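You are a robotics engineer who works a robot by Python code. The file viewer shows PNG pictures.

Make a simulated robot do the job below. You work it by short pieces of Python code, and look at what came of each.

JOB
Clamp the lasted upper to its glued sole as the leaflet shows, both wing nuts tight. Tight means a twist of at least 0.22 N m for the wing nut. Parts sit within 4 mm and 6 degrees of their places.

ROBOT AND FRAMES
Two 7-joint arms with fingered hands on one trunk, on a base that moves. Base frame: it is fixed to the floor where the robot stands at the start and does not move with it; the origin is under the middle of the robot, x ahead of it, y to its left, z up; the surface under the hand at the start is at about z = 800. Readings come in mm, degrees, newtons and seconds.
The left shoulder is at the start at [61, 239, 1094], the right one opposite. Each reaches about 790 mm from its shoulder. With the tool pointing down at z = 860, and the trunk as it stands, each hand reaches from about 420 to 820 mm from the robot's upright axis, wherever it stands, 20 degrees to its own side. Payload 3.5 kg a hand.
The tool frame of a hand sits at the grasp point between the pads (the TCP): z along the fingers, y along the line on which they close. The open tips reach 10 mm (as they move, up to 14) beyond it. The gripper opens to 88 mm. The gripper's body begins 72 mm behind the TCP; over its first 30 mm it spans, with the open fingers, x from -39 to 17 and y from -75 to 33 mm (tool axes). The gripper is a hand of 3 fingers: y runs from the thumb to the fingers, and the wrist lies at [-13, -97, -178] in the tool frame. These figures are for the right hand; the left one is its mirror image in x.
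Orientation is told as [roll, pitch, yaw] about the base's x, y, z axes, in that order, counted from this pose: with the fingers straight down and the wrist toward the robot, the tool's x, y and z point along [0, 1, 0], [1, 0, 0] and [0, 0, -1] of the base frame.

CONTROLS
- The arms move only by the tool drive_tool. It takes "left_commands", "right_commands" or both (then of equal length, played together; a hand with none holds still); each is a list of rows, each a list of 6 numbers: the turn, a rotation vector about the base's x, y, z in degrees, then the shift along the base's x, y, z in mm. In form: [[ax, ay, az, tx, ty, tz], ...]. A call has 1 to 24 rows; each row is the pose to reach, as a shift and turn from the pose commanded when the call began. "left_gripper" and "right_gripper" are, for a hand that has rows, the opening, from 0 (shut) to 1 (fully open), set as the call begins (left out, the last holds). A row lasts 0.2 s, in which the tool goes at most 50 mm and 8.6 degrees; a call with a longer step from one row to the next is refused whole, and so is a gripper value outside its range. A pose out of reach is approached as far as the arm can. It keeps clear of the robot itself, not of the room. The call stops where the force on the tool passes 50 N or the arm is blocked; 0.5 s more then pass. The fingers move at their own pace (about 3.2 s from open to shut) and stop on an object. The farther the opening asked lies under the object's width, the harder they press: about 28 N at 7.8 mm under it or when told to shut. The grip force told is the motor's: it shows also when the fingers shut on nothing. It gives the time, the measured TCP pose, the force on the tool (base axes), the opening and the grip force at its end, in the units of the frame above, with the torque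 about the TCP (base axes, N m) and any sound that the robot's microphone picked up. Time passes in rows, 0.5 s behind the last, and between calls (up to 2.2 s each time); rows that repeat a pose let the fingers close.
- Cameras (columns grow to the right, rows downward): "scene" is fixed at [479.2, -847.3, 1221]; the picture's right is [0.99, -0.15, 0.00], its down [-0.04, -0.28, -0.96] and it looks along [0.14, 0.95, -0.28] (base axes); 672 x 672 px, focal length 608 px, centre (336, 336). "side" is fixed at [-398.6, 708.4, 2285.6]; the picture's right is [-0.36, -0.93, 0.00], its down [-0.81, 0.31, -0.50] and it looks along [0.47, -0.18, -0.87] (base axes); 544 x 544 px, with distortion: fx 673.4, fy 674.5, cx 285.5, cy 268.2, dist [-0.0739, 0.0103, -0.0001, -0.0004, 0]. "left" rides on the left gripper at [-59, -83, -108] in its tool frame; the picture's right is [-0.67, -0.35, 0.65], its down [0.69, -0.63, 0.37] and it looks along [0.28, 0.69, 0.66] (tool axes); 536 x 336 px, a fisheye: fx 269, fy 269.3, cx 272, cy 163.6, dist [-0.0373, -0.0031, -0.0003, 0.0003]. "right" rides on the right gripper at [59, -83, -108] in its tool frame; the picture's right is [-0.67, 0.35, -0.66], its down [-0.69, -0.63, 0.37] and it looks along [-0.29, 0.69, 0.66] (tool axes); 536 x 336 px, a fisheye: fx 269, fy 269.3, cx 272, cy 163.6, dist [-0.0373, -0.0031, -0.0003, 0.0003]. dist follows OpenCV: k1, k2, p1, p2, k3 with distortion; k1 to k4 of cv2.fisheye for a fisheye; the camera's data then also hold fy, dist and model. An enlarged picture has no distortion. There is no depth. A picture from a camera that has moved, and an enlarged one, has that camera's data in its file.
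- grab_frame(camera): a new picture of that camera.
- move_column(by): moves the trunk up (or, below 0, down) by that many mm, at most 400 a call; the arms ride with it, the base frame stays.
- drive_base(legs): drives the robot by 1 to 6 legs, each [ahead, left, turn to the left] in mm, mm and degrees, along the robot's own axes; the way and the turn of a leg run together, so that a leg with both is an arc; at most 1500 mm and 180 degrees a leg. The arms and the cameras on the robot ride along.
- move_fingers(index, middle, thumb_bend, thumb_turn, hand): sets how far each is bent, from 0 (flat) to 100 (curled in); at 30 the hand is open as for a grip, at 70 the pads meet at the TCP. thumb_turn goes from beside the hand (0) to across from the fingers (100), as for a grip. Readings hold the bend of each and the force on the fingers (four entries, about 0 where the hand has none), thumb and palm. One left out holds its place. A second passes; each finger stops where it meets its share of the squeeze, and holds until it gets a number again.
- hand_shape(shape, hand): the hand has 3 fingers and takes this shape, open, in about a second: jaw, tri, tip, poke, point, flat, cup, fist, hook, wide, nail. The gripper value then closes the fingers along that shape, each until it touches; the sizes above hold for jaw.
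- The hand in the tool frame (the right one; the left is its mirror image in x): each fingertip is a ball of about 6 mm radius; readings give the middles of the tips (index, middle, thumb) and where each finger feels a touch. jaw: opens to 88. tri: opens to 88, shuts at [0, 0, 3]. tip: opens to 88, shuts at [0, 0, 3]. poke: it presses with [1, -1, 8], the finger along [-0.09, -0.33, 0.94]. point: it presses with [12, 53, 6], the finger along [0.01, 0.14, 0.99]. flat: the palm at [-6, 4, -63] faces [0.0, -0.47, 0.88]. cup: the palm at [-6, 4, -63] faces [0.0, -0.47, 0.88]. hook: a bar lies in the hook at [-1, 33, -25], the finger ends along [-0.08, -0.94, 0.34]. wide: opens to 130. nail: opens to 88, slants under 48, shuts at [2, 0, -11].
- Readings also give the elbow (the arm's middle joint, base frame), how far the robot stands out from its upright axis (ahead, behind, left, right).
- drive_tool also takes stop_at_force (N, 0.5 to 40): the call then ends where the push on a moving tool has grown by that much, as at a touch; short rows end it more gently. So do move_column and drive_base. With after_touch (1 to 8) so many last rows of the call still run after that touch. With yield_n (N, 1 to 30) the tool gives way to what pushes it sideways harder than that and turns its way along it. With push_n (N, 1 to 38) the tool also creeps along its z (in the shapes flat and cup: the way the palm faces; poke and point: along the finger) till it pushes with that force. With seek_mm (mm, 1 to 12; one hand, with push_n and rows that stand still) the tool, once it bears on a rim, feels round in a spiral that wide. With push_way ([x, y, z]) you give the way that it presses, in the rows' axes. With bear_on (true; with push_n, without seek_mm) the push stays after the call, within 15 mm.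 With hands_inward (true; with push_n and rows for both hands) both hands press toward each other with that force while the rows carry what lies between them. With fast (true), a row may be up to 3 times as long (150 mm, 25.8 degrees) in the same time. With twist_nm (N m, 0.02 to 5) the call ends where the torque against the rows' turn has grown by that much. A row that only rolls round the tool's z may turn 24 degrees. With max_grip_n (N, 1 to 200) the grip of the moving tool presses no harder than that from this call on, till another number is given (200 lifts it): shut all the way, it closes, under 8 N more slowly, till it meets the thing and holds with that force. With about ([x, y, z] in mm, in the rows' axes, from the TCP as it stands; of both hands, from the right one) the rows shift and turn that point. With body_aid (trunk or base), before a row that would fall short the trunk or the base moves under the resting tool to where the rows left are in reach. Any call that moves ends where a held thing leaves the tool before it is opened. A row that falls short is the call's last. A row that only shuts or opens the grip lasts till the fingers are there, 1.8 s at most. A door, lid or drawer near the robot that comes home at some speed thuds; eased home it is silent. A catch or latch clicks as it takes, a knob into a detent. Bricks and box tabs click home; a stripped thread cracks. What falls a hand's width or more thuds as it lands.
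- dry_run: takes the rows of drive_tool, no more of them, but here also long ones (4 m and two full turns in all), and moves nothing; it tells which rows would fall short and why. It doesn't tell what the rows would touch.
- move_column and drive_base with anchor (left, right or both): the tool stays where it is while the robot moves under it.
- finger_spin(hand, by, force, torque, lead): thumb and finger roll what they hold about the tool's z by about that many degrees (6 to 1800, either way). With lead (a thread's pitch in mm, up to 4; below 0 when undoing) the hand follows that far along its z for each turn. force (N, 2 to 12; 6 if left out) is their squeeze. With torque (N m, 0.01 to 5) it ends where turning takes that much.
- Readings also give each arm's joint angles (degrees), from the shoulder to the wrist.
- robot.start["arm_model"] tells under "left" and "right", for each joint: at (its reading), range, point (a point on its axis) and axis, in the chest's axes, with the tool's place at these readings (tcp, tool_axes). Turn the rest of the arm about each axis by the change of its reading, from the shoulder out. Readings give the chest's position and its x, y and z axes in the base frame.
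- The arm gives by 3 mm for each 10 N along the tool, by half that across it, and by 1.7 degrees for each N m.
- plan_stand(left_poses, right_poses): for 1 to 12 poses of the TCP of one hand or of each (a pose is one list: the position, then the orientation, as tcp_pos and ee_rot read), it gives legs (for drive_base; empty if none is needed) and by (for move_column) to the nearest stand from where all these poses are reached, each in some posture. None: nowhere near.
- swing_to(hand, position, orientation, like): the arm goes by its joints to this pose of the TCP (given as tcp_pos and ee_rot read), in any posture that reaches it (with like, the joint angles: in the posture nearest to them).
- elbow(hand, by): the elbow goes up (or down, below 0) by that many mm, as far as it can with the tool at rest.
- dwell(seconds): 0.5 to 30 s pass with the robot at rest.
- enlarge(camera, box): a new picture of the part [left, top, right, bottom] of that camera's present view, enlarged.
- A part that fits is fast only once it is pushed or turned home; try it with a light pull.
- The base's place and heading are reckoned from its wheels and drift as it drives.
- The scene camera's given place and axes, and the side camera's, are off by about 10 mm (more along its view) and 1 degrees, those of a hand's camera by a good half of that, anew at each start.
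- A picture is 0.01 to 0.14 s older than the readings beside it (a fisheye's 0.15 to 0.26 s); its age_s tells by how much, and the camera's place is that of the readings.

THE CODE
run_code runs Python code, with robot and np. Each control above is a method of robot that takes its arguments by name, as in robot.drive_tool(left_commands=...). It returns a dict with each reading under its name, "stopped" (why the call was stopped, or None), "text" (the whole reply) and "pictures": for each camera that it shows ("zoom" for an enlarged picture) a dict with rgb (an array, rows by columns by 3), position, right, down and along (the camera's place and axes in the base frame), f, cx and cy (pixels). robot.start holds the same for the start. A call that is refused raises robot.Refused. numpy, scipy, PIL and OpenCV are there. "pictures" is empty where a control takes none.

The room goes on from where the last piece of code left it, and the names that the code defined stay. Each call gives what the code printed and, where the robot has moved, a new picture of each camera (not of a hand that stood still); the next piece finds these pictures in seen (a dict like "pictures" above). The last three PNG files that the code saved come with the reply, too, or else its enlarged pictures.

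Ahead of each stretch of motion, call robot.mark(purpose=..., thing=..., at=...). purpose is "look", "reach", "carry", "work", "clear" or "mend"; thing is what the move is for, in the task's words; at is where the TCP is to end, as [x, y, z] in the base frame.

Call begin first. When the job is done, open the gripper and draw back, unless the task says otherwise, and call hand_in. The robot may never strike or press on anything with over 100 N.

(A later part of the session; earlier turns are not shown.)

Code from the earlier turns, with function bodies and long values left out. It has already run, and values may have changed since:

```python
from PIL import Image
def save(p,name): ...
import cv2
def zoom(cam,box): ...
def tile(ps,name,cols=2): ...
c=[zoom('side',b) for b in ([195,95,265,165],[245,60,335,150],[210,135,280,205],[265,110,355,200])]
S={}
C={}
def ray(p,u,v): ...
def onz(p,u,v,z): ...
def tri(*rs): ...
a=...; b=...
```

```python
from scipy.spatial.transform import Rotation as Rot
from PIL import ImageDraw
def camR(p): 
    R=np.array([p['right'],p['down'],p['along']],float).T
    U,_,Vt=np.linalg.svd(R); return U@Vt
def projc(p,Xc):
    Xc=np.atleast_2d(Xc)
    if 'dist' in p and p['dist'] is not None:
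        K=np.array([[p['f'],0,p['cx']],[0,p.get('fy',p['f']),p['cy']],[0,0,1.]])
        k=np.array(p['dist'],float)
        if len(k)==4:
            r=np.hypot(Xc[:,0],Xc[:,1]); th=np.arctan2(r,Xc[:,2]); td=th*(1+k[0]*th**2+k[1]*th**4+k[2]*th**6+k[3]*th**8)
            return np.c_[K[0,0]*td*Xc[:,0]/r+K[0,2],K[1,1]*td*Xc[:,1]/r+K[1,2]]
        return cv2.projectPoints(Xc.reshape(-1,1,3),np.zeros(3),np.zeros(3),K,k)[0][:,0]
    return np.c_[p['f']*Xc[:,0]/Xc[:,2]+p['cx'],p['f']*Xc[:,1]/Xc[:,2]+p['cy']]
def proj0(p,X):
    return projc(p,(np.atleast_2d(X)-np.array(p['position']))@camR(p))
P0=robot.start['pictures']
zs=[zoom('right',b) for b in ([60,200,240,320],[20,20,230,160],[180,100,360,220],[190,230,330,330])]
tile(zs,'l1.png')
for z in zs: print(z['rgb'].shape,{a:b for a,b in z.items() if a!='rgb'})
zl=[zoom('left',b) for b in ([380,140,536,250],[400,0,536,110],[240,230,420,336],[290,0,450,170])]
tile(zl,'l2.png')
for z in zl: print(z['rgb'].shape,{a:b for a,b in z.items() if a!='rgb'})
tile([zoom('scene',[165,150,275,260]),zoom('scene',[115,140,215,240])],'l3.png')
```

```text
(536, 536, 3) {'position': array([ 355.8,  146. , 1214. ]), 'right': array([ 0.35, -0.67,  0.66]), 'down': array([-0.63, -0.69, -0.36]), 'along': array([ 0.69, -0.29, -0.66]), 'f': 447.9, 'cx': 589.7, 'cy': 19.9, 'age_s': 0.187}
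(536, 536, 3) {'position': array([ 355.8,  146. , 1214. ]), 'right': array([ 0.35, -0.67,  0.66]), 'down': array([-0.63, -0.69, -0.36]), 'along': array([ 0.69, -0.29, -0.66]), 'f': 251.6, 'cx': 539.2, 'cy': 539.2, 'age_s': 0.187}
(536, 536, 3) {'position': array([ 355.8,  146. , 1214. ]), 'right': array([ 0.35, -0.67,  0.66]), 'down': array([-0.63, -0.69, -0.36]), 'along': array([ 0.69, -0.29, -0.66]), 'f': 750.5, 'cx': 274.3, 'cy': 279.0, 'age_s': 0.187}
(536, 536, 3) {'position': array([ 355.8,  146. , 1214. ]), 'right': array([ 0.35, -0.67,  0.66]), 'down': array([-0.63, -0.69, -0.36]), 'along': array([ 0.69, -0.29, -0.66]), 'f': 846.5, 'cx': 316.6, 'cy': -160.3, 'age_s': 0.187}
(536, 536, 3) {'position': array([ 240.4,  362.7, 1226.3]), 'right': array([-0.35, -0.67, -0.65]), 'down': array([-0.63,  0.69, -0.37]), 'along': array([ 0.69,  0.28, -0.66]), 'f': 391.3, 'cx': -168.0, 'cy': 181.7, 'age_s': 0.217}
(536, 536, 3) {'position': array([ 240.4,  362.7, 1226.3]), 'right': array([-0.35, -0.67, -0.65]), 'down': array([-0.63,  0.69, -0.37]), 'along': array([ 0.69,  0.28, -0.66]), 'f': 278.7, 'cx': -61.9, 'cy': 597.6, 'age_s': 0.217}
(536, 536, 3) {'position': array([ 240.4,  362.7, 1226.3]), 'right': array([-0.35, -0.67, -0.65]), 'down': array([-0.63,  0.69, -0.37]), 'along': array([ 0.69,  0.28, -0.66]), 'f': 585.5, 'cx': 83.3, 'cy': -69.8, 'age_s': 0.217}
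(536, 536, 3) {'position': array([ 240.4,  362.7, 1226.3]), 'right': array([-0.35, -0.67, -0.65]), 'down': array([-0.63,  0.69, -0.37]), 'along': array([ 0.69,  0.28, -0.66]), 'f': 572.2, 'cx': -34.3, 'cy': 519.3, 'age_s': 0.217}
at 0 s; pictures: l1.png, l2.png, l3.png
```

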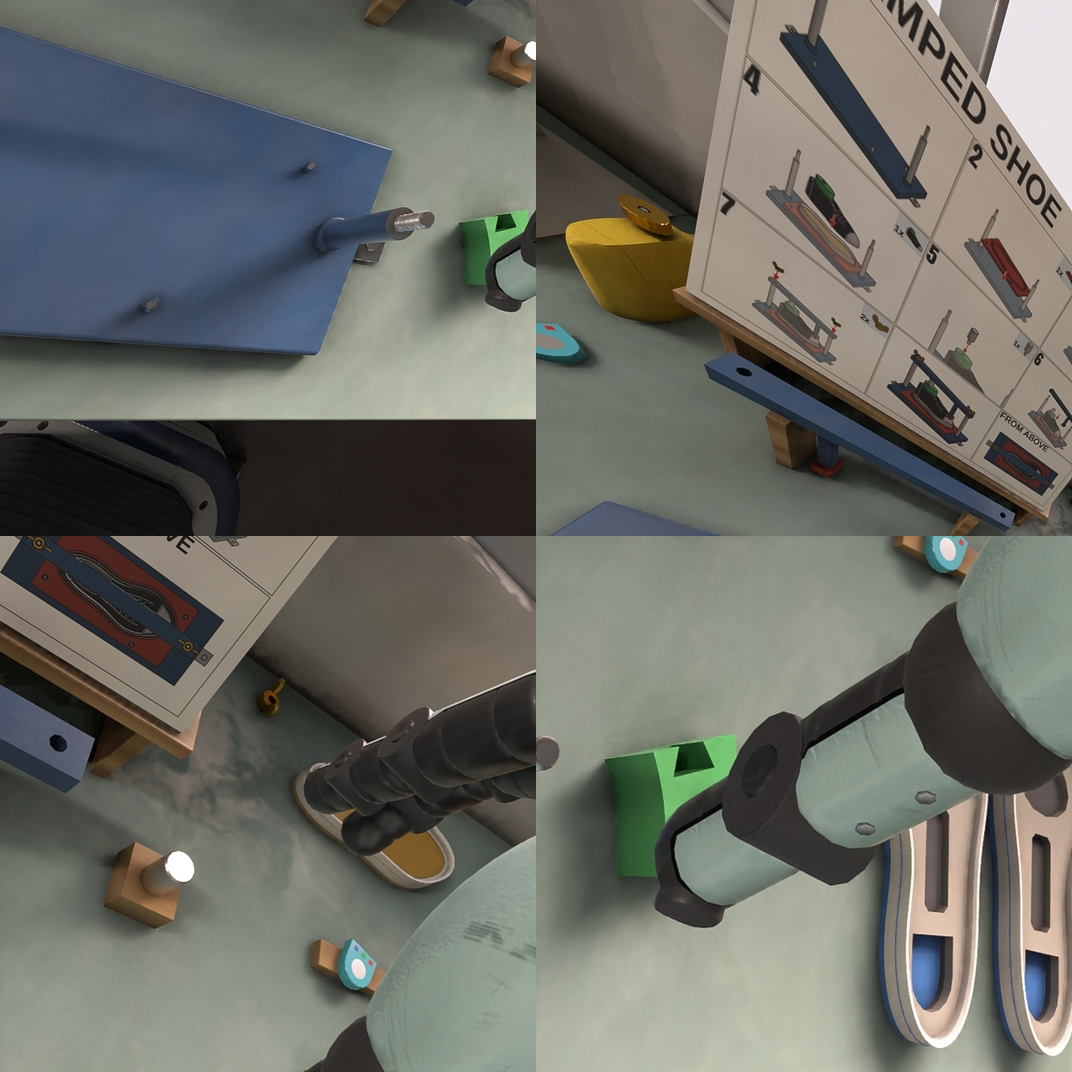

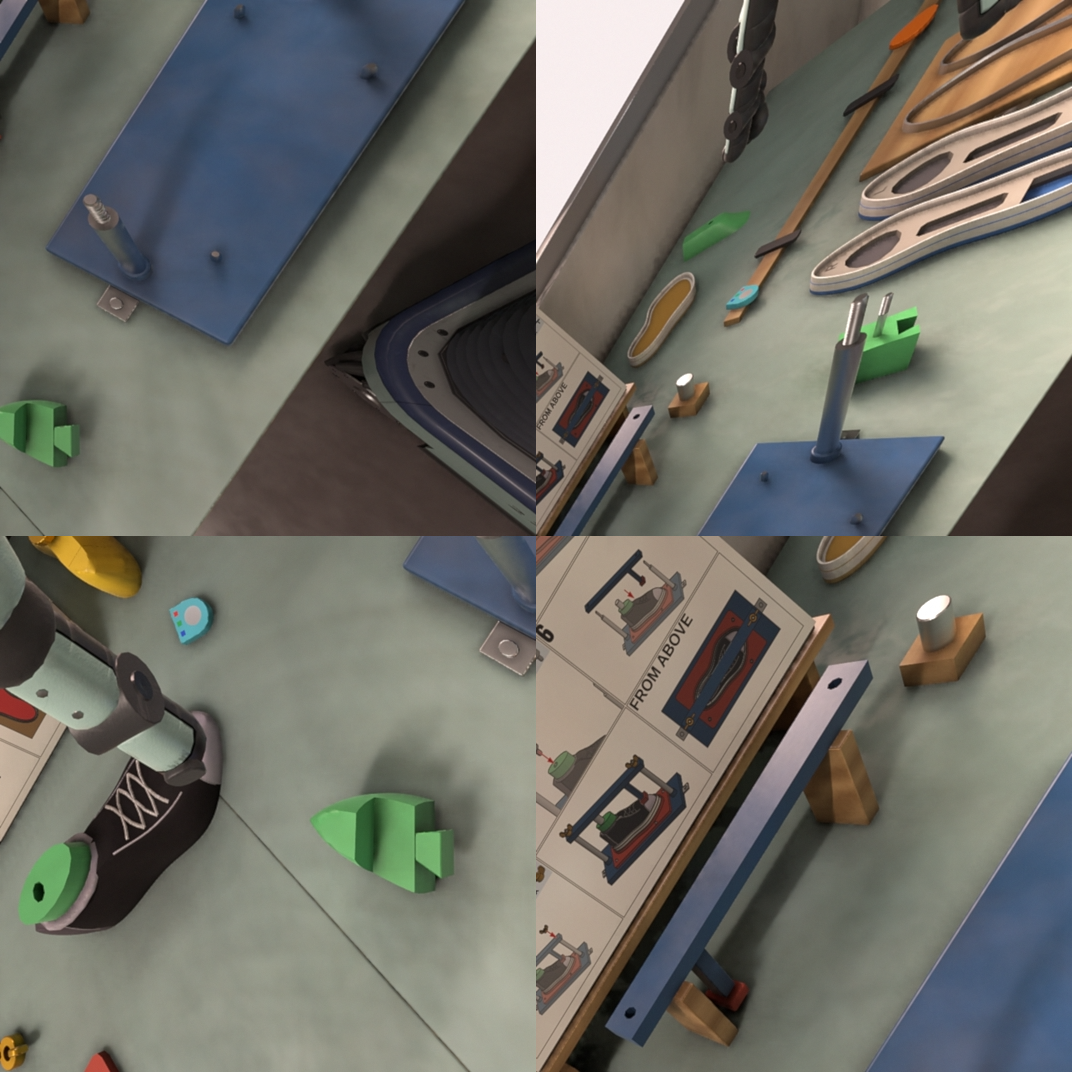

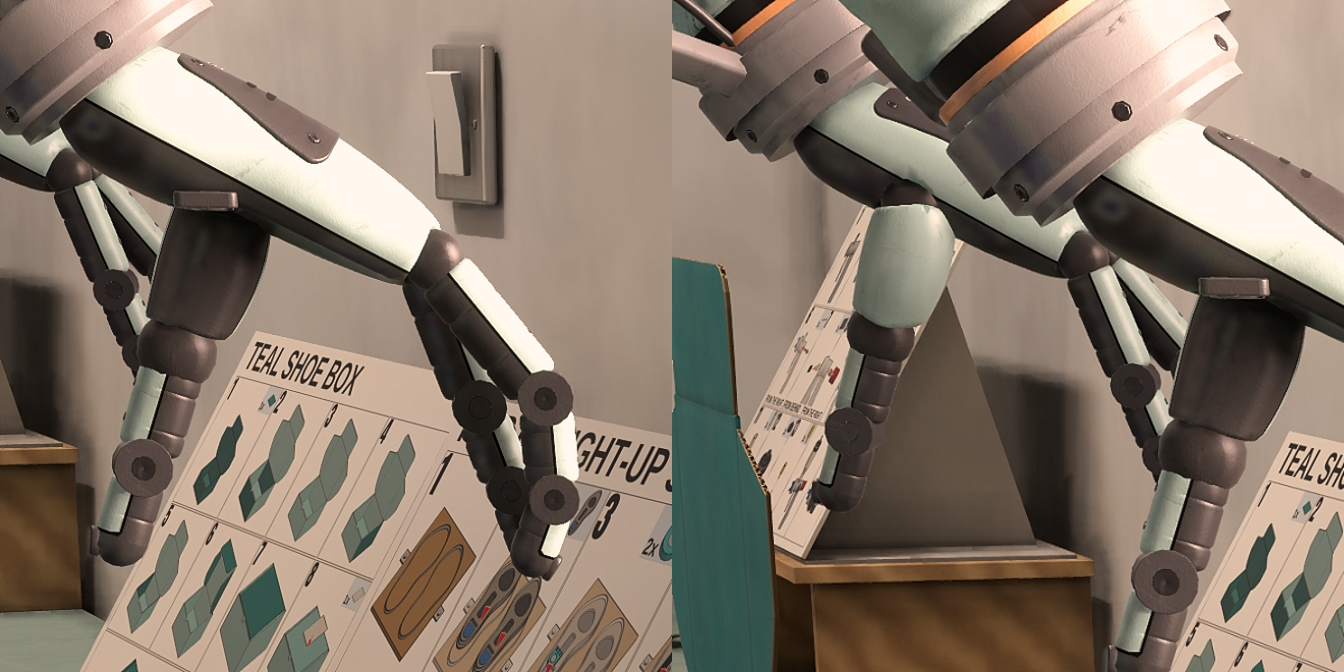

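```python
SZ={'scene':(672,672),'side':(544,544),'left':(536,336),'right':(536,336)}
CAL={c:np.zeros(6) for c in SZ}     # mount error in the camera frame: rotvec (rad), shift (mm)
STAND={0:np.zeros(3)}               # odometry error per stand: dx, dy, dtheta about STANDC
STANDC={0:np.zeros(2)}
cur_stand=0
VIEWS={}; OBS=[]; LM={}
def standT(s,par=None):
    e=STAND[s] if par is None else par
    R=Rot.from_rotvec([0,0,e[2]]).as_matrix(); c=np.r_[STANDC[s],0]
    return R, c-R@c+np.r_[e[:2],0]
def newview(cam,name):
    p=robot.grab_frame(camera=cam)['pictures'][cam]
    VIEWS[name]=dict(cam=cam,p=p,R=camR(p),t=np.array(p['position'],float),stand=cur_stand if cam in('left','right') else None,e=np.zeros(6))
    return name
def vpose(vn,cal=None,st=None,e=None):
    v=VIEWS[vn]; c=CAL[v['cam']] if cal is None else cal
    e=v['e'] if e is None else e
    R=v['R']@Rot.from_rotvec(c[:3]+e[:3]).as_matrix(); t=v['t']+v['R']@(c[3:]+e[3:])
    if v['stand'] is not None:
        Rs,ts=standT(v['stand'],st); R=Rs@R; t=Rs@t+ts
    return R,t
def vproj(vn,X,p=None):
    R,t=vpose(vn); return projc(VIEWS[vn]['p'] if p is None else p,(np.atleast_2d(X)-t)@R)
def zoom_at(vn,Xs,minbox=20):
    v=VIEWS[vn]; uv=vproj(vn,Xs); W,H=SZ[v['cam']]
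    lo=uv.min(0)-1; hi=uv.max(0)+1; c=(lo+hi)/2; h=np.maximum((hi-lo)/2,minbox/2)
    box=[max(0,np.floor(c[0]-h[0])),max(0,np.floor(c[1]-h[1])),min(W,np.ceil(c[0]+h[0])),min(H,np.ceil(c[1]+h[1]))]
    if box[2]-box[0]<8 or box[3]-box[1]<8: return None
    try: return zoom(v['cam'],box)
    except robot.Refused as ex: print('refused',ex); return None
def patch(vn,X,half=25,N=300,up=None,src=None):
    R,t=vpose(vn); X=np.array(X,float); d=X-t; D=np.linalg.norm(d); d/=D
    if up is None: up=np.array([0,0,1.]) 
    r=np.cross(d,up); r/=np.linalg.norm(r); dn=np.cross(d,r)
    if (d@R)[2]<0.15: return None
    z=src if src is not None else zoom_at(vn,[X+a*half*r+b*half*dn for a in(-1,0,1) for b in(-1,0,1)])
    if z is None: return None
    g=(np.arange(N)-N/2)*2*half/N
    G=X+g[None,:,None]*r+g[:,None,None]*dn
    uv=projc(z,(G.reshape(-1,3)-t)@R).reshape(N,N,2).astype('float32')-0.5
    im=cv2.remap(np.asarray(z['rgb']).astype('uint8'),uv[...,0],uv[...,1],cv2.INTER_CUBIC)
    return dict(rgb=im,view=vn,N=N,c=(X-t)@R,r=r@R*2*half/N,d=dn@R*2*half/N)
SHEET={}
def sheet(name,items,cols=4,half=25,N=300,mark=False,gain=True):
    ps=[];ims=[]
    for it in items:
        vn,ln=it[:2]; X=LM[ln] if len(it)<3 else it[2]
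        p=patch(vn,X,half,N)
        if p is None: continue
        p['lm']=ln; ps.append(p)
        a=p['rgb'].astype(float)
        if gain: a=255*(np.clip(a/max(np.percentile(a,99.5),60),0,1))**0.8
        im=Image.fromarray(a.astype('uint8')); dr=ImageDraw.Draw(im); dr.text((3,3),f'{vn}:{ln}',fill=(255,255,0)); dr.rectangle([0,0,N-1,N-1],outline=(0,0,0))
        if mark:
            c=N//2
            for s in(-1,1): dr.line([c+s*4,c,c+s*12,c],fill=(255,0,255)); dr.line([c,c+s*4,c,c+s*12],fill=(255,0,255))
        ims.append(np.array(im))
    SHEET[name]=dict(ps=ps,cols=cols,N=N); tile(ims,name+'.png',cols)
def sray(name,u,v):
    s=SHEET[name]; N=s['N']; p=s['ps'][int(v//N)*s['cols']+int(u//N)]
    d=p['c']+(u%N-N/2)*p['r']+(v%N-N/2)*p['d']
    return p,d/np.linalg.norm(d)
def click(name,pts,sig=0.4):
    for pt in pts:
        p,d=sray(name,pt[0],pt[1]); ln=pt[2] if len(pt)>2 else p['lm']
        OBS[:]=[o for o in OBS if not(o['view']==p['view'] and o['lm']==ln)]
        OBS.append(dict(view=p['view'],lm=ln,d=d,sig=sig))
def wray(name,u,v):
    p,d=sray(name,u,v); R,t=vpose(p['view']); return t,R@d
def sonz(name,u,v,z):
    o,d=wray(name,u,v); return o+d*(z-o[2])/d[2]
for c,n in [('scene','sc'),('side','sd'),('left','l0'),('right','r0')]: newview(c,n)
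def rawobs(vn,z,u,v,ln,sig=1.5):
    d=np.array([(u-z['cx'])/z['f'],(v-z['cy'])/z['f'],1]); OBS.append(dict(view=vn,lm=ln,d=d/np.linalg.norm(d),sig=sig))
for n,a,b in [('postR',(429,582-544),(388,157)),('postL',(100,826-544),(228,29)),('pinL',(167,965-544),(181,365)),('pinN',(364,838-544),(231,485)),('pinF',(318,715-544),(467,488))]:
    rawobs('sd',S['base'],*a,n); rawobs('sc',C['base'],*b,n)
for n,a,b in [('beamR',(379,112),(1065-672,241)),('beamL',(66,329),(786-672,67)),('pin',(488,76),(1213-672,482))]:
    rawobs('sd',S['beam'],*a,n); rawobs('sc',C['beam'],*b,n)
rawobs('sd',S['upper'],689-544,278,'uhole'); rawobs('sc',C['far'],1178-672,959-672,'uhole')
rawobs('sd',S['pad'],385,88,'phH'); rawobs('sc',C['far'],996-672,1069-672,'phH')
rawobs('sd',S['pad'],160,462,'phT'); rawobs('sc',C['far'],768-672,1004-672,'phT')
rawobs('r0',zs[0],427,218,'postR');rawobs('r0',zs[0],311,166,'pinF');rawobs('r0',zs[0],153,303,'pinN')
rawobs('r0',zs[1],744-536,372,'beamL');rawobs('r0',zs[2],59,742-536,'beamR');rawobs('r0',zs[2],179,866-536,'pin');rawobs('r0',zs[2],272,702-536,'nutR'); rawobs('sc',C['sole'],153,831-672,'nutR')
rawobs('l0',zl[0],90,201,'postL');rawobs('l0',zl[0],215,254,'pinL');rawobs('l0',zl[0],371,70,'pinN');rawobs('l0',zl[0],239,9,'pinF');rawobs('l0',zl[1],861-536,298,'postR')
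rawobs('l0',zl[2],39,891-536,'uhole');rawobs('l0',zl[3],630-536,1013-536,'beamL');rawobs('l0',zl[3],835-536,683-536,'beamR');rawobs('l0',zl[3],933-536,607-536,'pin')
from scipy.optimize import least_squares
PRI=[]   # extra constraints: functions (L, stands)->residuals
def BA(verbose=True,loss='soft_l1'):
    names=sorted({o['lm'] for o in OBS})
    for n in names:
        if n not in LM:
            LM[n]=tri(*[(vpose(o['view'])[1],vpose(o['view'])[0]@o['d']) for o in OBS if o['lm']==n])[0]
    cams=list(CAL); sts=[s for s in STAND if s!=0]; vs=sorted({o['view'] for o in OBS}); hv=[v for v in vs if VIEWS[v]['stand'] is not None]
    L0={n:LM[n].copy() for n in names}
    x0=np.concatenate([CAL[c] for c in cams]+[STAND[s] for s in sts]+[VIEWS[v]['e'] for v in hv]+[LM[n] for n in names])
    def un(x):
        i=0;cal={};st={0:np.zeros(3)};e={};L={}
        for c in cams: cal[c]=x[i:i+6]; i+=6
        for s in sts: st[s]=x[i:i+3]; i+=3
        for v in hv: e[v]=x[i:i+6]; i+=6
        for n in names: L[n]=x[i:i+3]; i+=3
        return cal,st,e,L
    def f(x,split=False):
        cal,st,e,L=un(x); po={v:vpose(v,cal[VIEWS[v]['cam']],st.get(VIEWS[v]['stand']),e.get(v)) for v in vs}
        r=[]
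        for o in OBS:
            R,t=po[o['view']]; q=(L[o['lm']]-t)@R; r.append((q-o['d']*(q@o['d']))/o['sig'])
        if split: return r
        for c in cams:
            k=1 if c in('scene','side') else 0.55
            r.append(cal[c][:3]/np.radians(0.7*k)); r.append(cal[c][3:]/(np.array([6,6,10])*k))
        prev=0
        for s in sts:
            r.append((st[s]-st[prev])/np.array([15,15,0.02])); prev=s
        for v in hv: r.append(e[v][:3]/np.radians(0.07)); r.append(e[v][3:]/0.3)
        for n in names: r.append((L[n]-L0[n])/200)
        for g in PRI: r.append(np.atleast_1d(g(L,st)))
        return np.concatenate(r)
    sc=np.concatenate([np.r_[[.005]*3,[3]*3]]*len(cams)+[np.r_[3,3,.005]]*len(sts)+[np.r_[[.001]*3,[.3]*3]]*len(hv)+[np.ones(3)]*len(names))
    s=least_squares(f,x0,x_scale=sc,loss=loss,f_scale=2.)
    cal,st,e,L=un(s.x)
    cov=np.linalg.inv(s.jac.T@s.jac); sd=un(np.sqrt(np.diag(cov)))
    for c in cams: CAL[c]=cal[c].copy()
    for k in sts: STAND[k]=st[k].copy()
    for v in hv: VIEWS[v]['e']=e[v].copy()
    for n in names: LM[n]=L[n].copy()
    if verbose:
        r=f(s.x,True); print('cost',round(s.cost,1),'obs',len(OBS))
        for c in cams: print(c,np.degrees(CAL[c][:3]),CAL[c][3:],'+-',sd[0][c][3:])
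        for k in sts: print('stand',k,STAND[k][:2],round(np.degrees(STAND[k][2]),2),'+-',sd[1][k][:2],round(np.degrees(sd[1][k][2]),2))
        for n in names:
            if verbose is True or n in verbose: print(n,LM[n],'+-',sd[3][n],' '.join(f"{o['view']}:{np.linalg.norm(q)*o['sig']:.1f}" for o,q in zip(OBS,r) if o['lm']==n))
BA()
```

```text
cost 5.1 obs 39
scene [ 0.2   0.13 -0.82] [-0.95  0.58 -2.77] +- [4.73 5.02 7.42]
side [ 0.55 -0.11  0.2 ] [-0.93 -3.85  1.54] +- [5.44 5.68 8.39]
left [-0.01 -0.09 -0.22] [ 0.17  0.36 -7.  ] +- [2.66 2.62 4.1 ]
right [-0.17  0.   -0.07] [-1.24 -0.7   4.28] +- [2.71 2.7  3.93]
beamL [515.09 396.63 901.6 ] +- [4.16 3.17 4.41] sd:0.4 sc:0.6 r0:1.0 l0:0.4
beamR [605.37 134.99 901.83] +- [4.08 3.18 4.14] sd:0.5 sc:0.0 r0:0.6 l0:0.1
nutR [875.09  26.04 810.01] +- [5.56 4.28 5.12] r0:0.0 sc:0.0
phH [235.26 750.57 806.94] +- [4.77 4.65 6.18] sd:0.1 sc:0.1
phT [ 82.41 914.16 807.68] +- [5.07 5.71 7.08] sd:0.2 sc:0.2
pin [641.69  29.2  851.31] +- [4.2  3.49 4.31] sd:1.1 sc:0.3 r0:0.7 l0:0.2
pinF [444.93 115.79 828.04] +- [3.79 3.19 4.31] sd:0.3 sc:0.2 r0:0.5 l0:0.7
pinL [305.11 288.61 828.28] +- [3.82 3.1  4.68] sd:0.3 sc:0.3 l0:0.4
pinN [345.83 129.4  828.07] +- [3.67 3.15 4.34] sd:0.3 sc:0.6 r0:1.1 l0:0.9
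postL [331.17 333.06 984.33] +- [3.67 2.9  4.26] sd:0.7 sc:0.2 l0:0.6
postR [420.5   72.1  985.37] +- [3.47 3.16 3.73] sd:0.1 sc:0.4 r0:1.1 l0:0.8
uhole [340.6  694.08 879.07] +- [4.51 4.27 5.4 ] sd:0.2 sc:0.1 l0:0.2
at 0 s; pictures: none, as the robot has not moved
```

```python
R0=np.array([[0,1,0],[1,0,0],[0,0,-1.]]).T
def toolR(rpy): return Rot.from_euler('xyz',rpy,degrees=True).as_matrix()@R0
def rpy_of(R): return Rot.from_matrix(R@R0.T).as_euler('xyz',degrees=True)
st=robot.start
def tips(st,h):
    R=toolR(st[h+'_ee_rot']); return np.array(st[h+'_tcp_pos'])+np.array(st[h+'_fingertips'])@R.T
tr=tips(st,'right'); tl=tips(st,'left')
items=[]
for v in('r0','sc','sd'):
    items+=[(v,'R'+n,tr[i]) for i,n in enumerate('imt')]
items+=[('l0','R'+n,tr[i]) for i,n in enumerate('imt')]
sheet('A',items,cols=3,mark=True)
items=[]
for v in('l0','sc'):
    items+=[(v,'L'+n,tl[i]) for i,n in enumerate('imt')]
sheet('B',items,cols=3,mark=True)
```

```text
at 0 s; pictures: A.png, B.png
```

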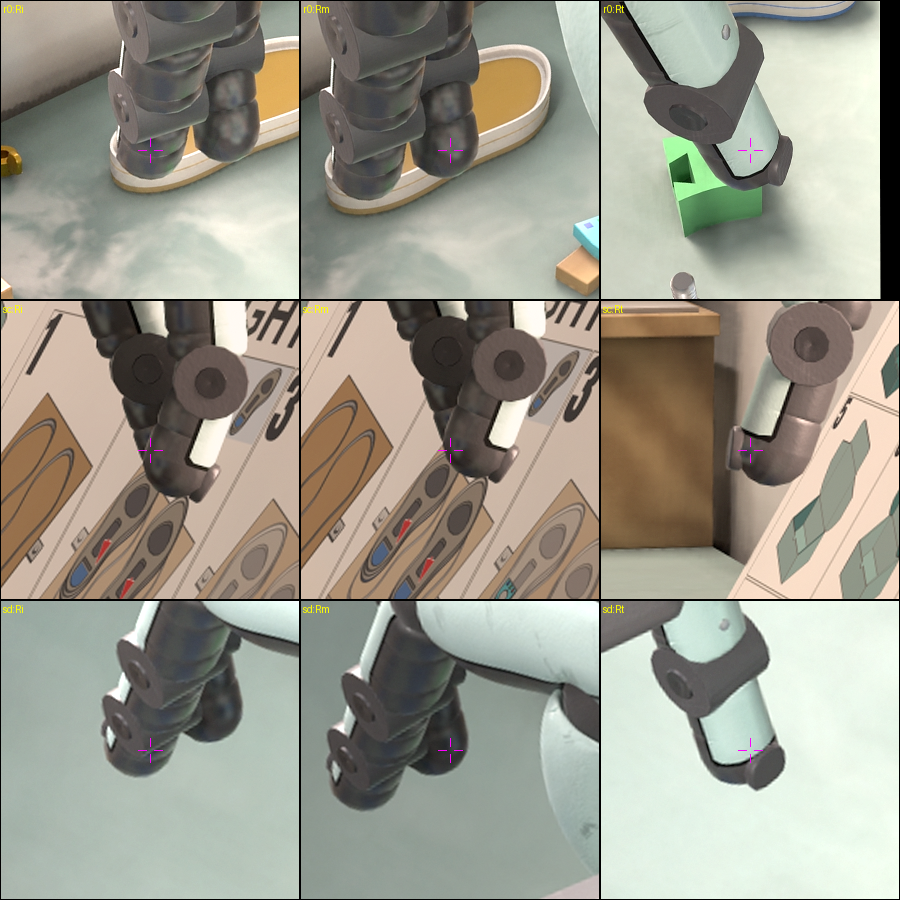

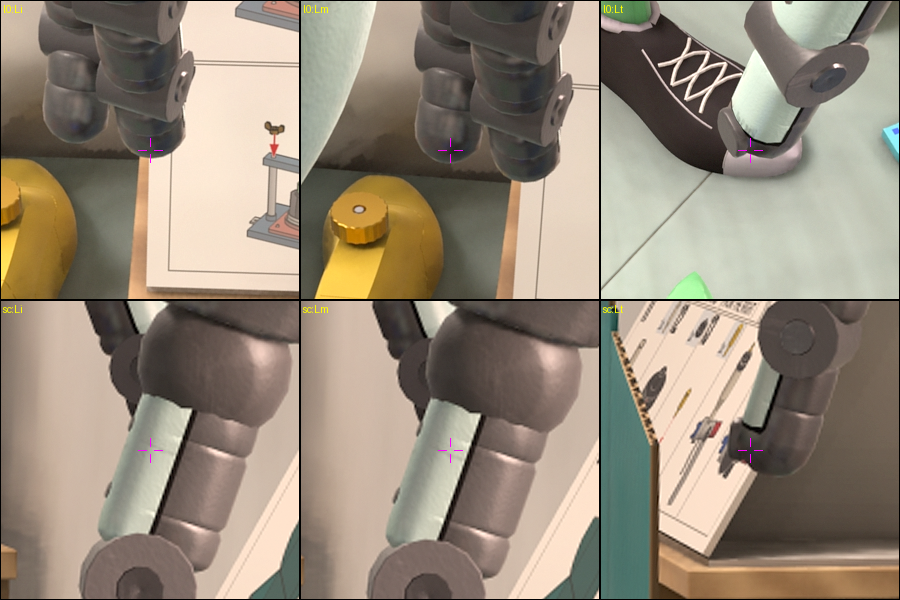

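```python
click('A',[(152,146),(447,146),(479,446),(777,450),(139,746),(437,744)],0.5); click('A',[(742,155),(737,750)],1.0)
click('B',[(151,125),(449,131),(778,443)],0.5); click('B',[(766,122)],1.0)
def fix(n,X,s=0,sig=0.6):
    X=np.array(X,float); LM[n]=X.copy()
    def g(L,st):
        if n not in L: return np.zeros(3)
        R,t=standT(s,st[s]); return (L[n]-(R@X+t))/sig
    PRI.append(g)
for i,n in enumerate('imt'): fix('R'+n,tr[i]); fix('L'+n,tl[i])
BA()
V=['sc','sd','l0','r0']
sheet('A',[(v,n) for n in('postR','postL','pinL','pinN') for v in V],half=15,mark=True)
sheet('B',[(v,n) for n in('pinF','beamL','beamR','pin') for v in V],half=15,mark=True)
sheet('C',[(v,n) for n in('uhole','phH','phT','nutR') for v in V],half=15,mark=True)
```

```text
cost 10.2 obs 51
scene [ 0.18  0.07 -0.99] [-4.57 -0.21 -0.4 ] +- [2.31 2.7  5.37]
side [ 0.41 -0.03 -0.02] [-0.24 -5.35  0.99] +- [4.98 5.27 5.59]
left [-0.04 -0.19 -0.4 ] [ 3.86  1.96 -9.84] +- [1.01 0.95 1.51]
right [-0.35 -0.06 -0.48] [-1.54 -0.65  2.42] +- [0.93 0.95 1.39]
Li [ 371.38  414.39 1115.1 ] +- [0.57 0.5  0.55] l0:0.3
Lm [ 371.69  428.14 1114.41] +- [0.56 0.5  0.54] l0:0.2
Lt [ 272.14  418.85 1115.76] +- [0.54 0.55 0.55] sc:0.1 l0:0.6
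Ri [ 486.44   91.56 1105.21] +- [0.52 0.47 0.52] r0:0.3 sd:0.2
Rm [ 486.63   76.75 1104.17] +- [0.48 0.47 0.48] r0:0.0 sc:0.2 sd:0.0
Rt [ 387.32   86.52 1106.82] +- [0.47 0.52 0.5 ] sc:0.2 r0:0.8 sd:0.3
beamL [510.6  395.08 901.91] +- [1.53 1.44 1.8 ] sd:0.0 sc:0.5 r0:0.9 l0:0.6
beamR [601.1  134.56 902.89] +- [1.61 1.28 1.8 ] sd:0.2 sc:0.5 r0:0.9 l0:0.2
nutR [869.93  26.78 811.29] +- [3.22 2.55 2.76] r0:0.4 sc:0.4
phH [230.87 748.06 806.35] +- [2.11 3.07 2.56] sd:0.1 sc:0.1
phT [ 78.   911.38 806.44] +- [2.4  3.81 2.86] sd:0.1 sc:0.1
pin [637.57  29.07 852.68] +- [1.79 1.55 2.04] sd:1.2 sc:0.7 r0:0.6 l0:0.1
pinF [441.41 114.56 828.95] +- [1.38 1.35 1.95] sd:0.4 sc:0.4 r0:0.5 l0:0.8
pinL [301.6  286.47 828.64] +- [1.44 1.47 2.  ] sd:0.3 sc:0.4 l0:0.3
pinN [342.56 127.79 828.78] +- [1.32 1.38 1.95] sd:0.1 sc:0.5 r0:1.0 l0:0.9
postL [327.41 331.11 984.25] +- [1.22 1.31 1.59] sd:0.1 sc:0.2 l0:0.3
postR [417.4   71.13 985.81] +- [1.12 1.3  1.47] sd:0.6 sc:0.6 r0:0.4 l0:0.4
uhole [336.   691.74 878.48] +- [1.79 2.63 2.15] sd:0.3 sc:0.3 l0:0.5
at 0 s; pictures: A.png, B.png, C.png
```

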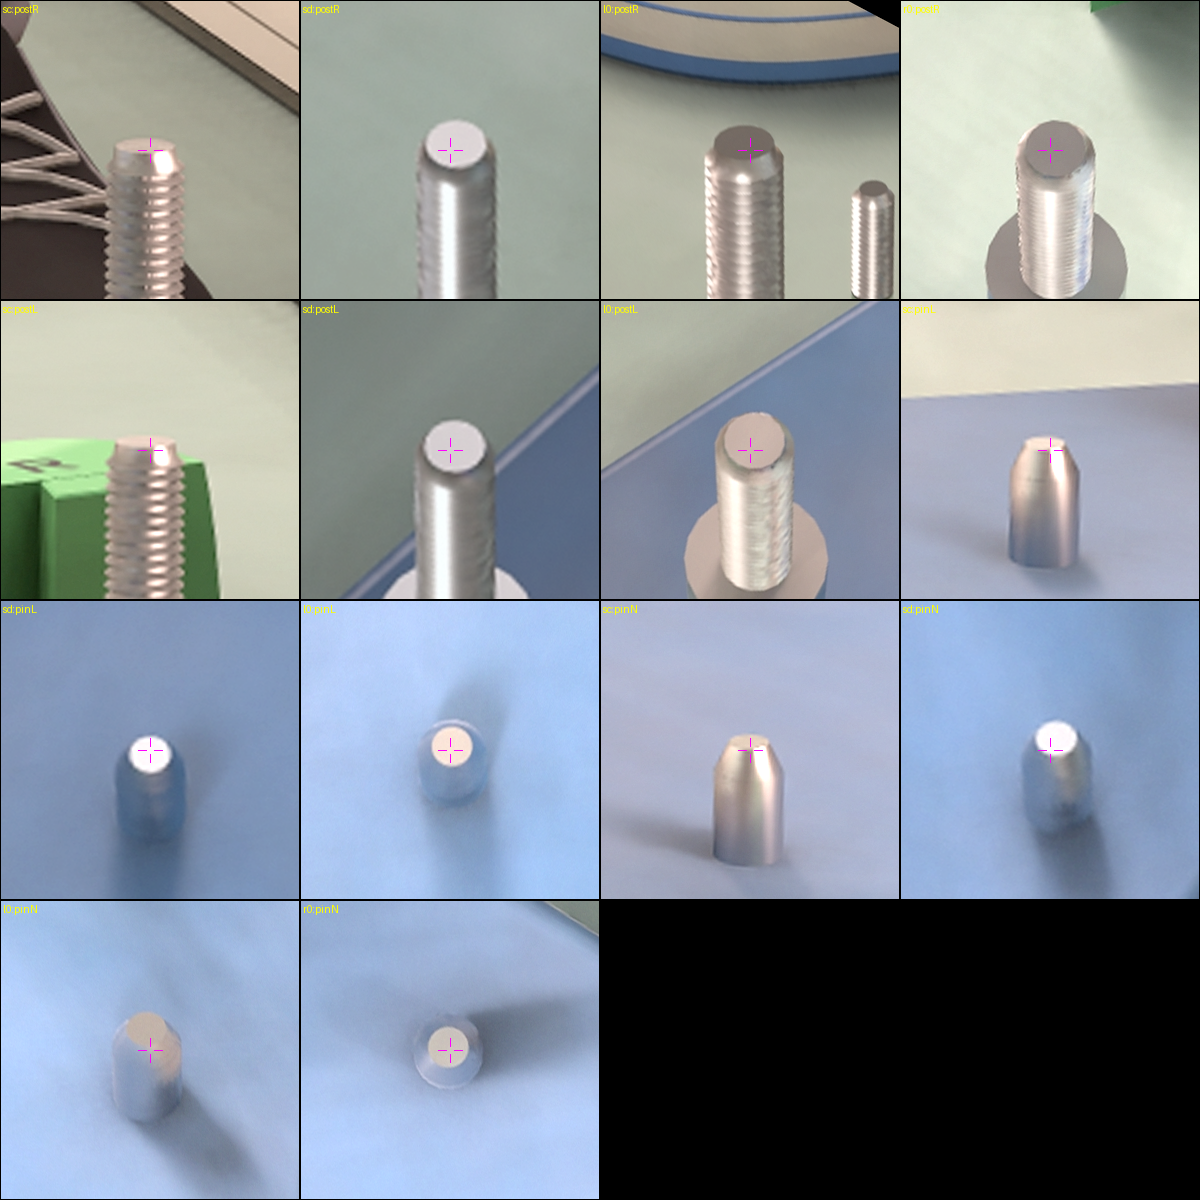

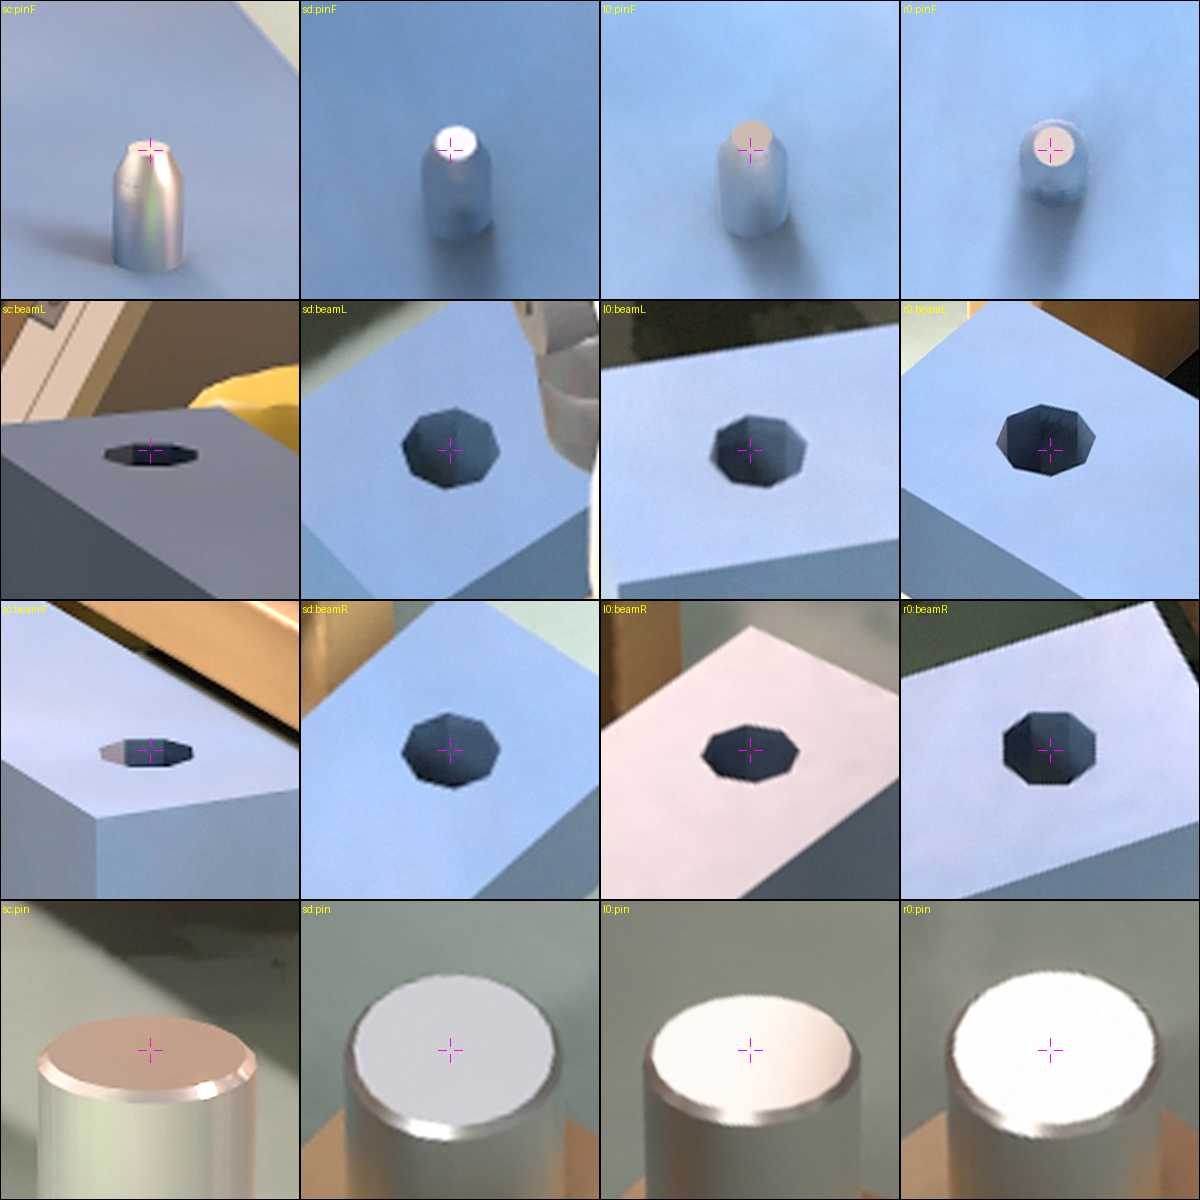

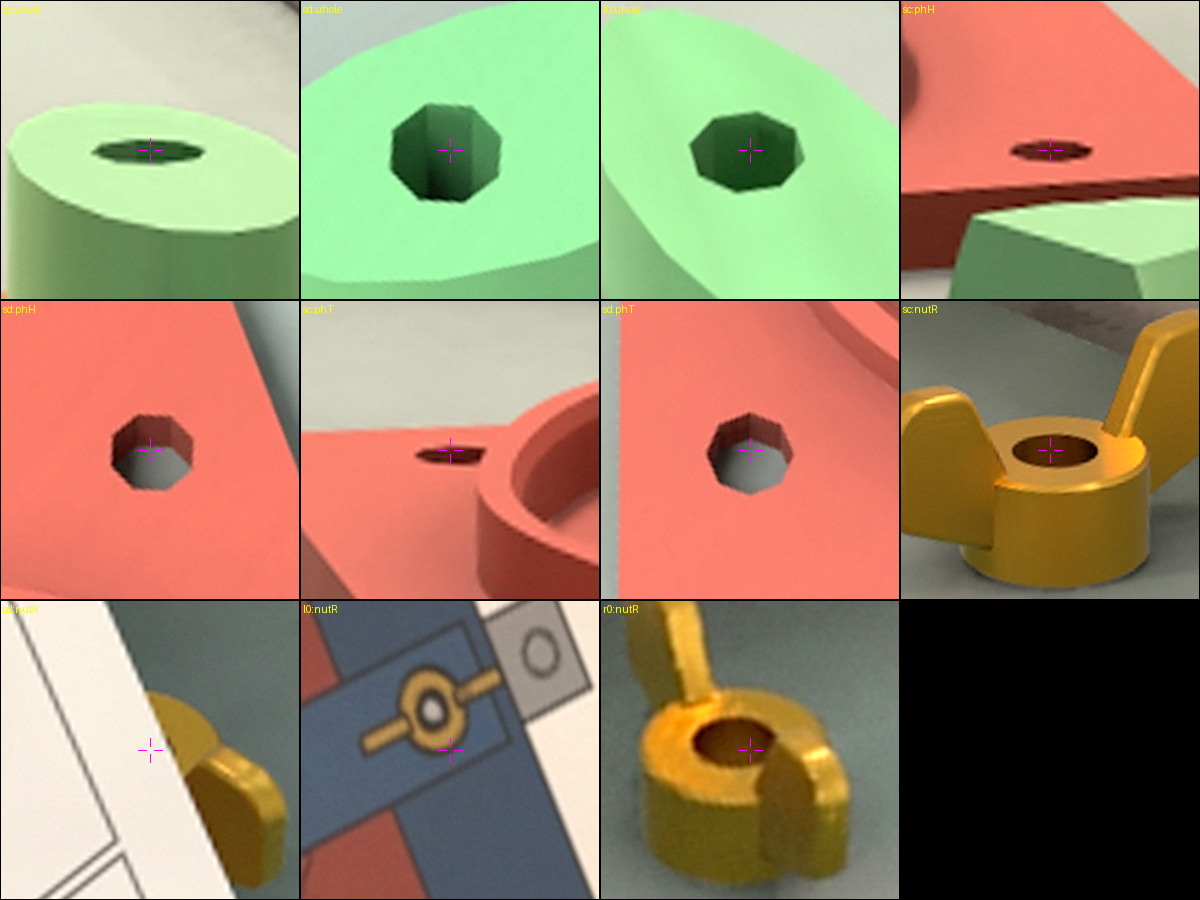

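```python
click('A',[(145,145),(456,144),(744,141),(1055,149),(145,442),(455,446),(754,441),(1044,443),(150,754),(452,746),(748,742),(1056,738),(146,1028),(448,1047)],0.2)
click('B',[(148,148),(456,143),(752,135),(1054,146),(151,454),(451,448),(758,451),(1046,440),(146,753),(451,750),(751,754),(1050,748),(147,1052),(454,1050),(752,1053),(1054,1048)],0.2)
click('C',[(148,152),(446,153),(747,152),(1051,151),(152,453),(455,455),(750,453),(1055,451),(735,742)],0.2)
PRI.append(lambda L,st:np.array([L['postR'][2]-L['postL'][2],L['pinL'][2]-L['pinN'][2],L['pinL'][2]-L['pinF'][2],L['beamL'][2]-L['beamR'][2],L['phH'][2]-L['phT'][2],np.linalg.norm(L['postR']-L['postL'])-np.linalg.norm(L['beamR']-L['beamL']),np.linalg.norm(L['pinL']-L['pinF'])-np.linalg.norm(L['phH']-L['phT'])])/0.1)
BA()
d=LM['postL']-LM['postR']; print('posts',np.linalg.norm(d),np.degrees(np.arctan2(d[1],d[0])))
TH=np.degrees(np.arctan2(d[1],d[0]))-90
def Rz(a): return Rot.from_euler('z',a,degrees=True).as_matrix()
RB=Rz(TH)
def W(u,v,z): return RB@np.array([u,v,z],float)
def B(X): return np.asarray(X,float)@RB
for n in LM: print(n,B(LM[n]))
def ortho(vn,uc,vc,z,hu,hv,s=4,name=None,grid=10,src=None,polys=()):
    # picture: right = -v, down = -u
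    cs=[W(uc+a*hu,vc+b*hv,z) for a in(-1,0,1) for b in(-1,0,1)]
    zz=src if src is not None else zoom_at(vn,cs); R,t=vpose(vn)
    us=uc+hu-np.arange(int(2*hu*s))/s; vs=vc+hv-np.arange(int(2*hv*s))/s
    G=np.stack(np.broadcast_arrays(us[:,None],vs[None,:],z),-1)@RB.T
    uv=projc(zz,(G.reshape(-1,3)-t)@R).reshape(len(us),len(vs),2).astype('float32')-0.5
    a=cv2.remap(np.asarray(zz['rgb']).astype('uint8'),uv[...,0],uv[...,1],cv2.INTER_CUBIC).astype(float)
    a=(255*(np.clip(a/max(np.percentile(a,99.5),60),0,1))**0.8).astype('uint8')
    im=Image.fromarray(a); dr=ImageDraw.Draw(im,'RGBA')
    if grid:
        for u in np.arange(np.ceil((uc-hu)/grid)*grid,uc+hu,grid):
            y=(uc+hu-u)*s; dr.line([0,y,im.width,y],fill=(0,255,255,45)); dr.text((1,y-5),f'{u:.0f}',fill=(255,255,0))
        for v in np.arange(np.ceil((vc-hv)/grid)*grid,vc+hv,grid):
            x=(vc+hv-v)*s; dr.line([x,0,x,im.height],fill=(0,255,255,45)); dr.text((x-9,1),f'{v:.0f}',fill=(255,255,0))
    for P in polys:
        dr.line([((vc+hv-q[1])*s,(uc+hu-q[0])*s) for q in P],fill=(255,0,255,255))
    if name: im.save(name)
    return np.array(im)
ortho('sd',550,100,801,330,800,s=0.9,name='A.png',grid=50)
```

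```text
cost 14.1 obs 51
scene [ 0.53  0.05 -1.14] [-3.99  4.91  2.5 ] +- [1.88 1.17 2.48]
side [ 0.58 -0.09  0.13] [ 1.57 -2.21  6.55] +- [2.79 2.41 2.96]
left [ 0.2  -0.53 -0.29] [  4.94   2.71 -11.12] +- [0.67 0.6  0.7 ]
right [-0.26 -0.06 -0.39] [-1.49 -0.19  3.7 ] +- [0.58 0.62 0.6 ]
Li [ 371.46  414.39 1115.2 ] +- [0.57 0.49 0.54] l0:0.4
Lm [ 371.77  428.2  1114.55] +- [0.54 0.5  0.51] l0:0.2
Lt [ 272.01  418.87 1116.26] +- [0.51 0.55 0.5 ] sc:0.4 l0:0.3
Ri [ 486.3    91.52 1105.11] +- [0.51 0.47 0.51] r0:0.4 sd:0.3
Rm [ 486.6    76.72 1103.97] +- [0.46 0.46 0.43] r0:0.0 sc:0.3 sd:0.2
Rt [ 387.51   86.54 1106.48] +- [0.45 0.51 0.51] sc:0.4 r0:0.5 sd:0.4
beamL [510.95 394.39 903.87] +- [0.76 0.55 0.77] sc:0.0 sd:0.0 l0:0.0 r0:0.0
beamR [601.06 134.43 903.88] +- [0.74 0.59 0.77] sc:0.1 sd:0.1 l0:0.1 r0:0.1
nutR [870.52  28.4  812.68] +- [1.33 1.15 1.15] sc:0.0 r0:0.0
phH [231.96 746.43 810.07] +- [1.2  1.3  0.96] sc:0.1 sd:0.1
phT [ 79.95 909.12 810.09] +- [1.47 1.71 0.97] sc:0.1 sd:0.1
pin [637.51  28.99 853.67] +- [0.87 0.78 0.86] sc:0.1 sd:0.1 l0:0.1 r0:0.0
pinF [442.31 114.15 830.35] +- [0.66 0.54 0.83] sc:0.0 sd:0.1 l0:0.0 r0:0.0
pinL [302.14 287.13 830.37] +- [0.66 0.55 0.83] sc:0.0 sd:0.0 l0:0.0
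pinN [343.85 127.43 830.39] +- [0.62 0.55 0.83] sc:0.1 sd:0.0 l0:0.1 r0:0.0
postL [327.47 330.74 986.22] +- [0.51 0.49 0.56] sc:0.2 sd:0.1 l0:0.1
postR [417.65  70.8  986.25] +- [0.49 0.52 0.56] sc:0.1 sd:0.1 l0:0.1 r0:0.1
uhole [336.34 690.77 881.68] +- [1.05 1.11 0.85] sc:0.0 sd:0.0 l0:0.0
posts 275.1386823206697 109.13273975512621
beamL [612.   205.14 903.87]
beamR [611.92 -70.   903.88]
nutR [ 831.74 -258.49  812.68]
phH [463.79 629.17 810.07]
phT [373.5  832.7  810.09]
pin [ 611.8  -181.56  853.67]
pinF [455.29 -37.13 830.35]
pinL [379.56 172.24 830.37]
pinN [366.63   7.69 830.39]
postL [417.78 205.14 986.22]
postR [417.78 -70.   986.25]
uhole [544.17 542.38 881.68]
Ri [ 489.43  -72.92 1105.11]
Li [ 486.76  269.75 1115.2 ]
Rm [ 484.87  -87.   1103.97]
Lm [ 491.58  282.69 1114.55]
Rt [ 394.47  -45.25 1106.48]
Lt [ 394.27  306.58 1116.26]
at 0 s; pictures: A.png
```

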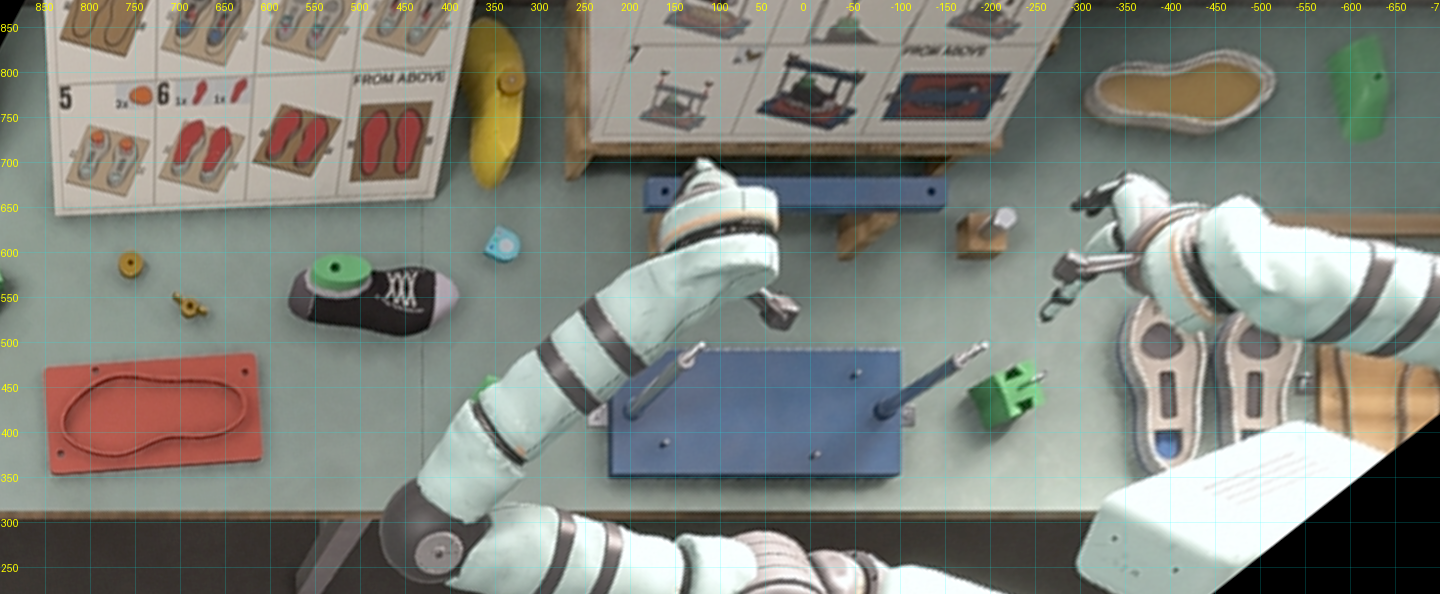

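```python
a=ortho('sd',420,730,810,75,135,s=5); b=ortho('sd',420,730,818,75,135,s=5); tile([a,b],'A.png',1)
a=ortho('sd',770,-400,824,70,130,s=5); b=ortho('sc',770,-400,824,70,130,s=5); tile([a,b],'B.png',1)
a=ortho('sd',545,485,810,70,120,s=5); b=ortho('l0',545,485,810,70,120,s=5); tile([a,b],'C.png',1)
```

```text
at 0 s; pictures: A.png, B.png, C.png
```

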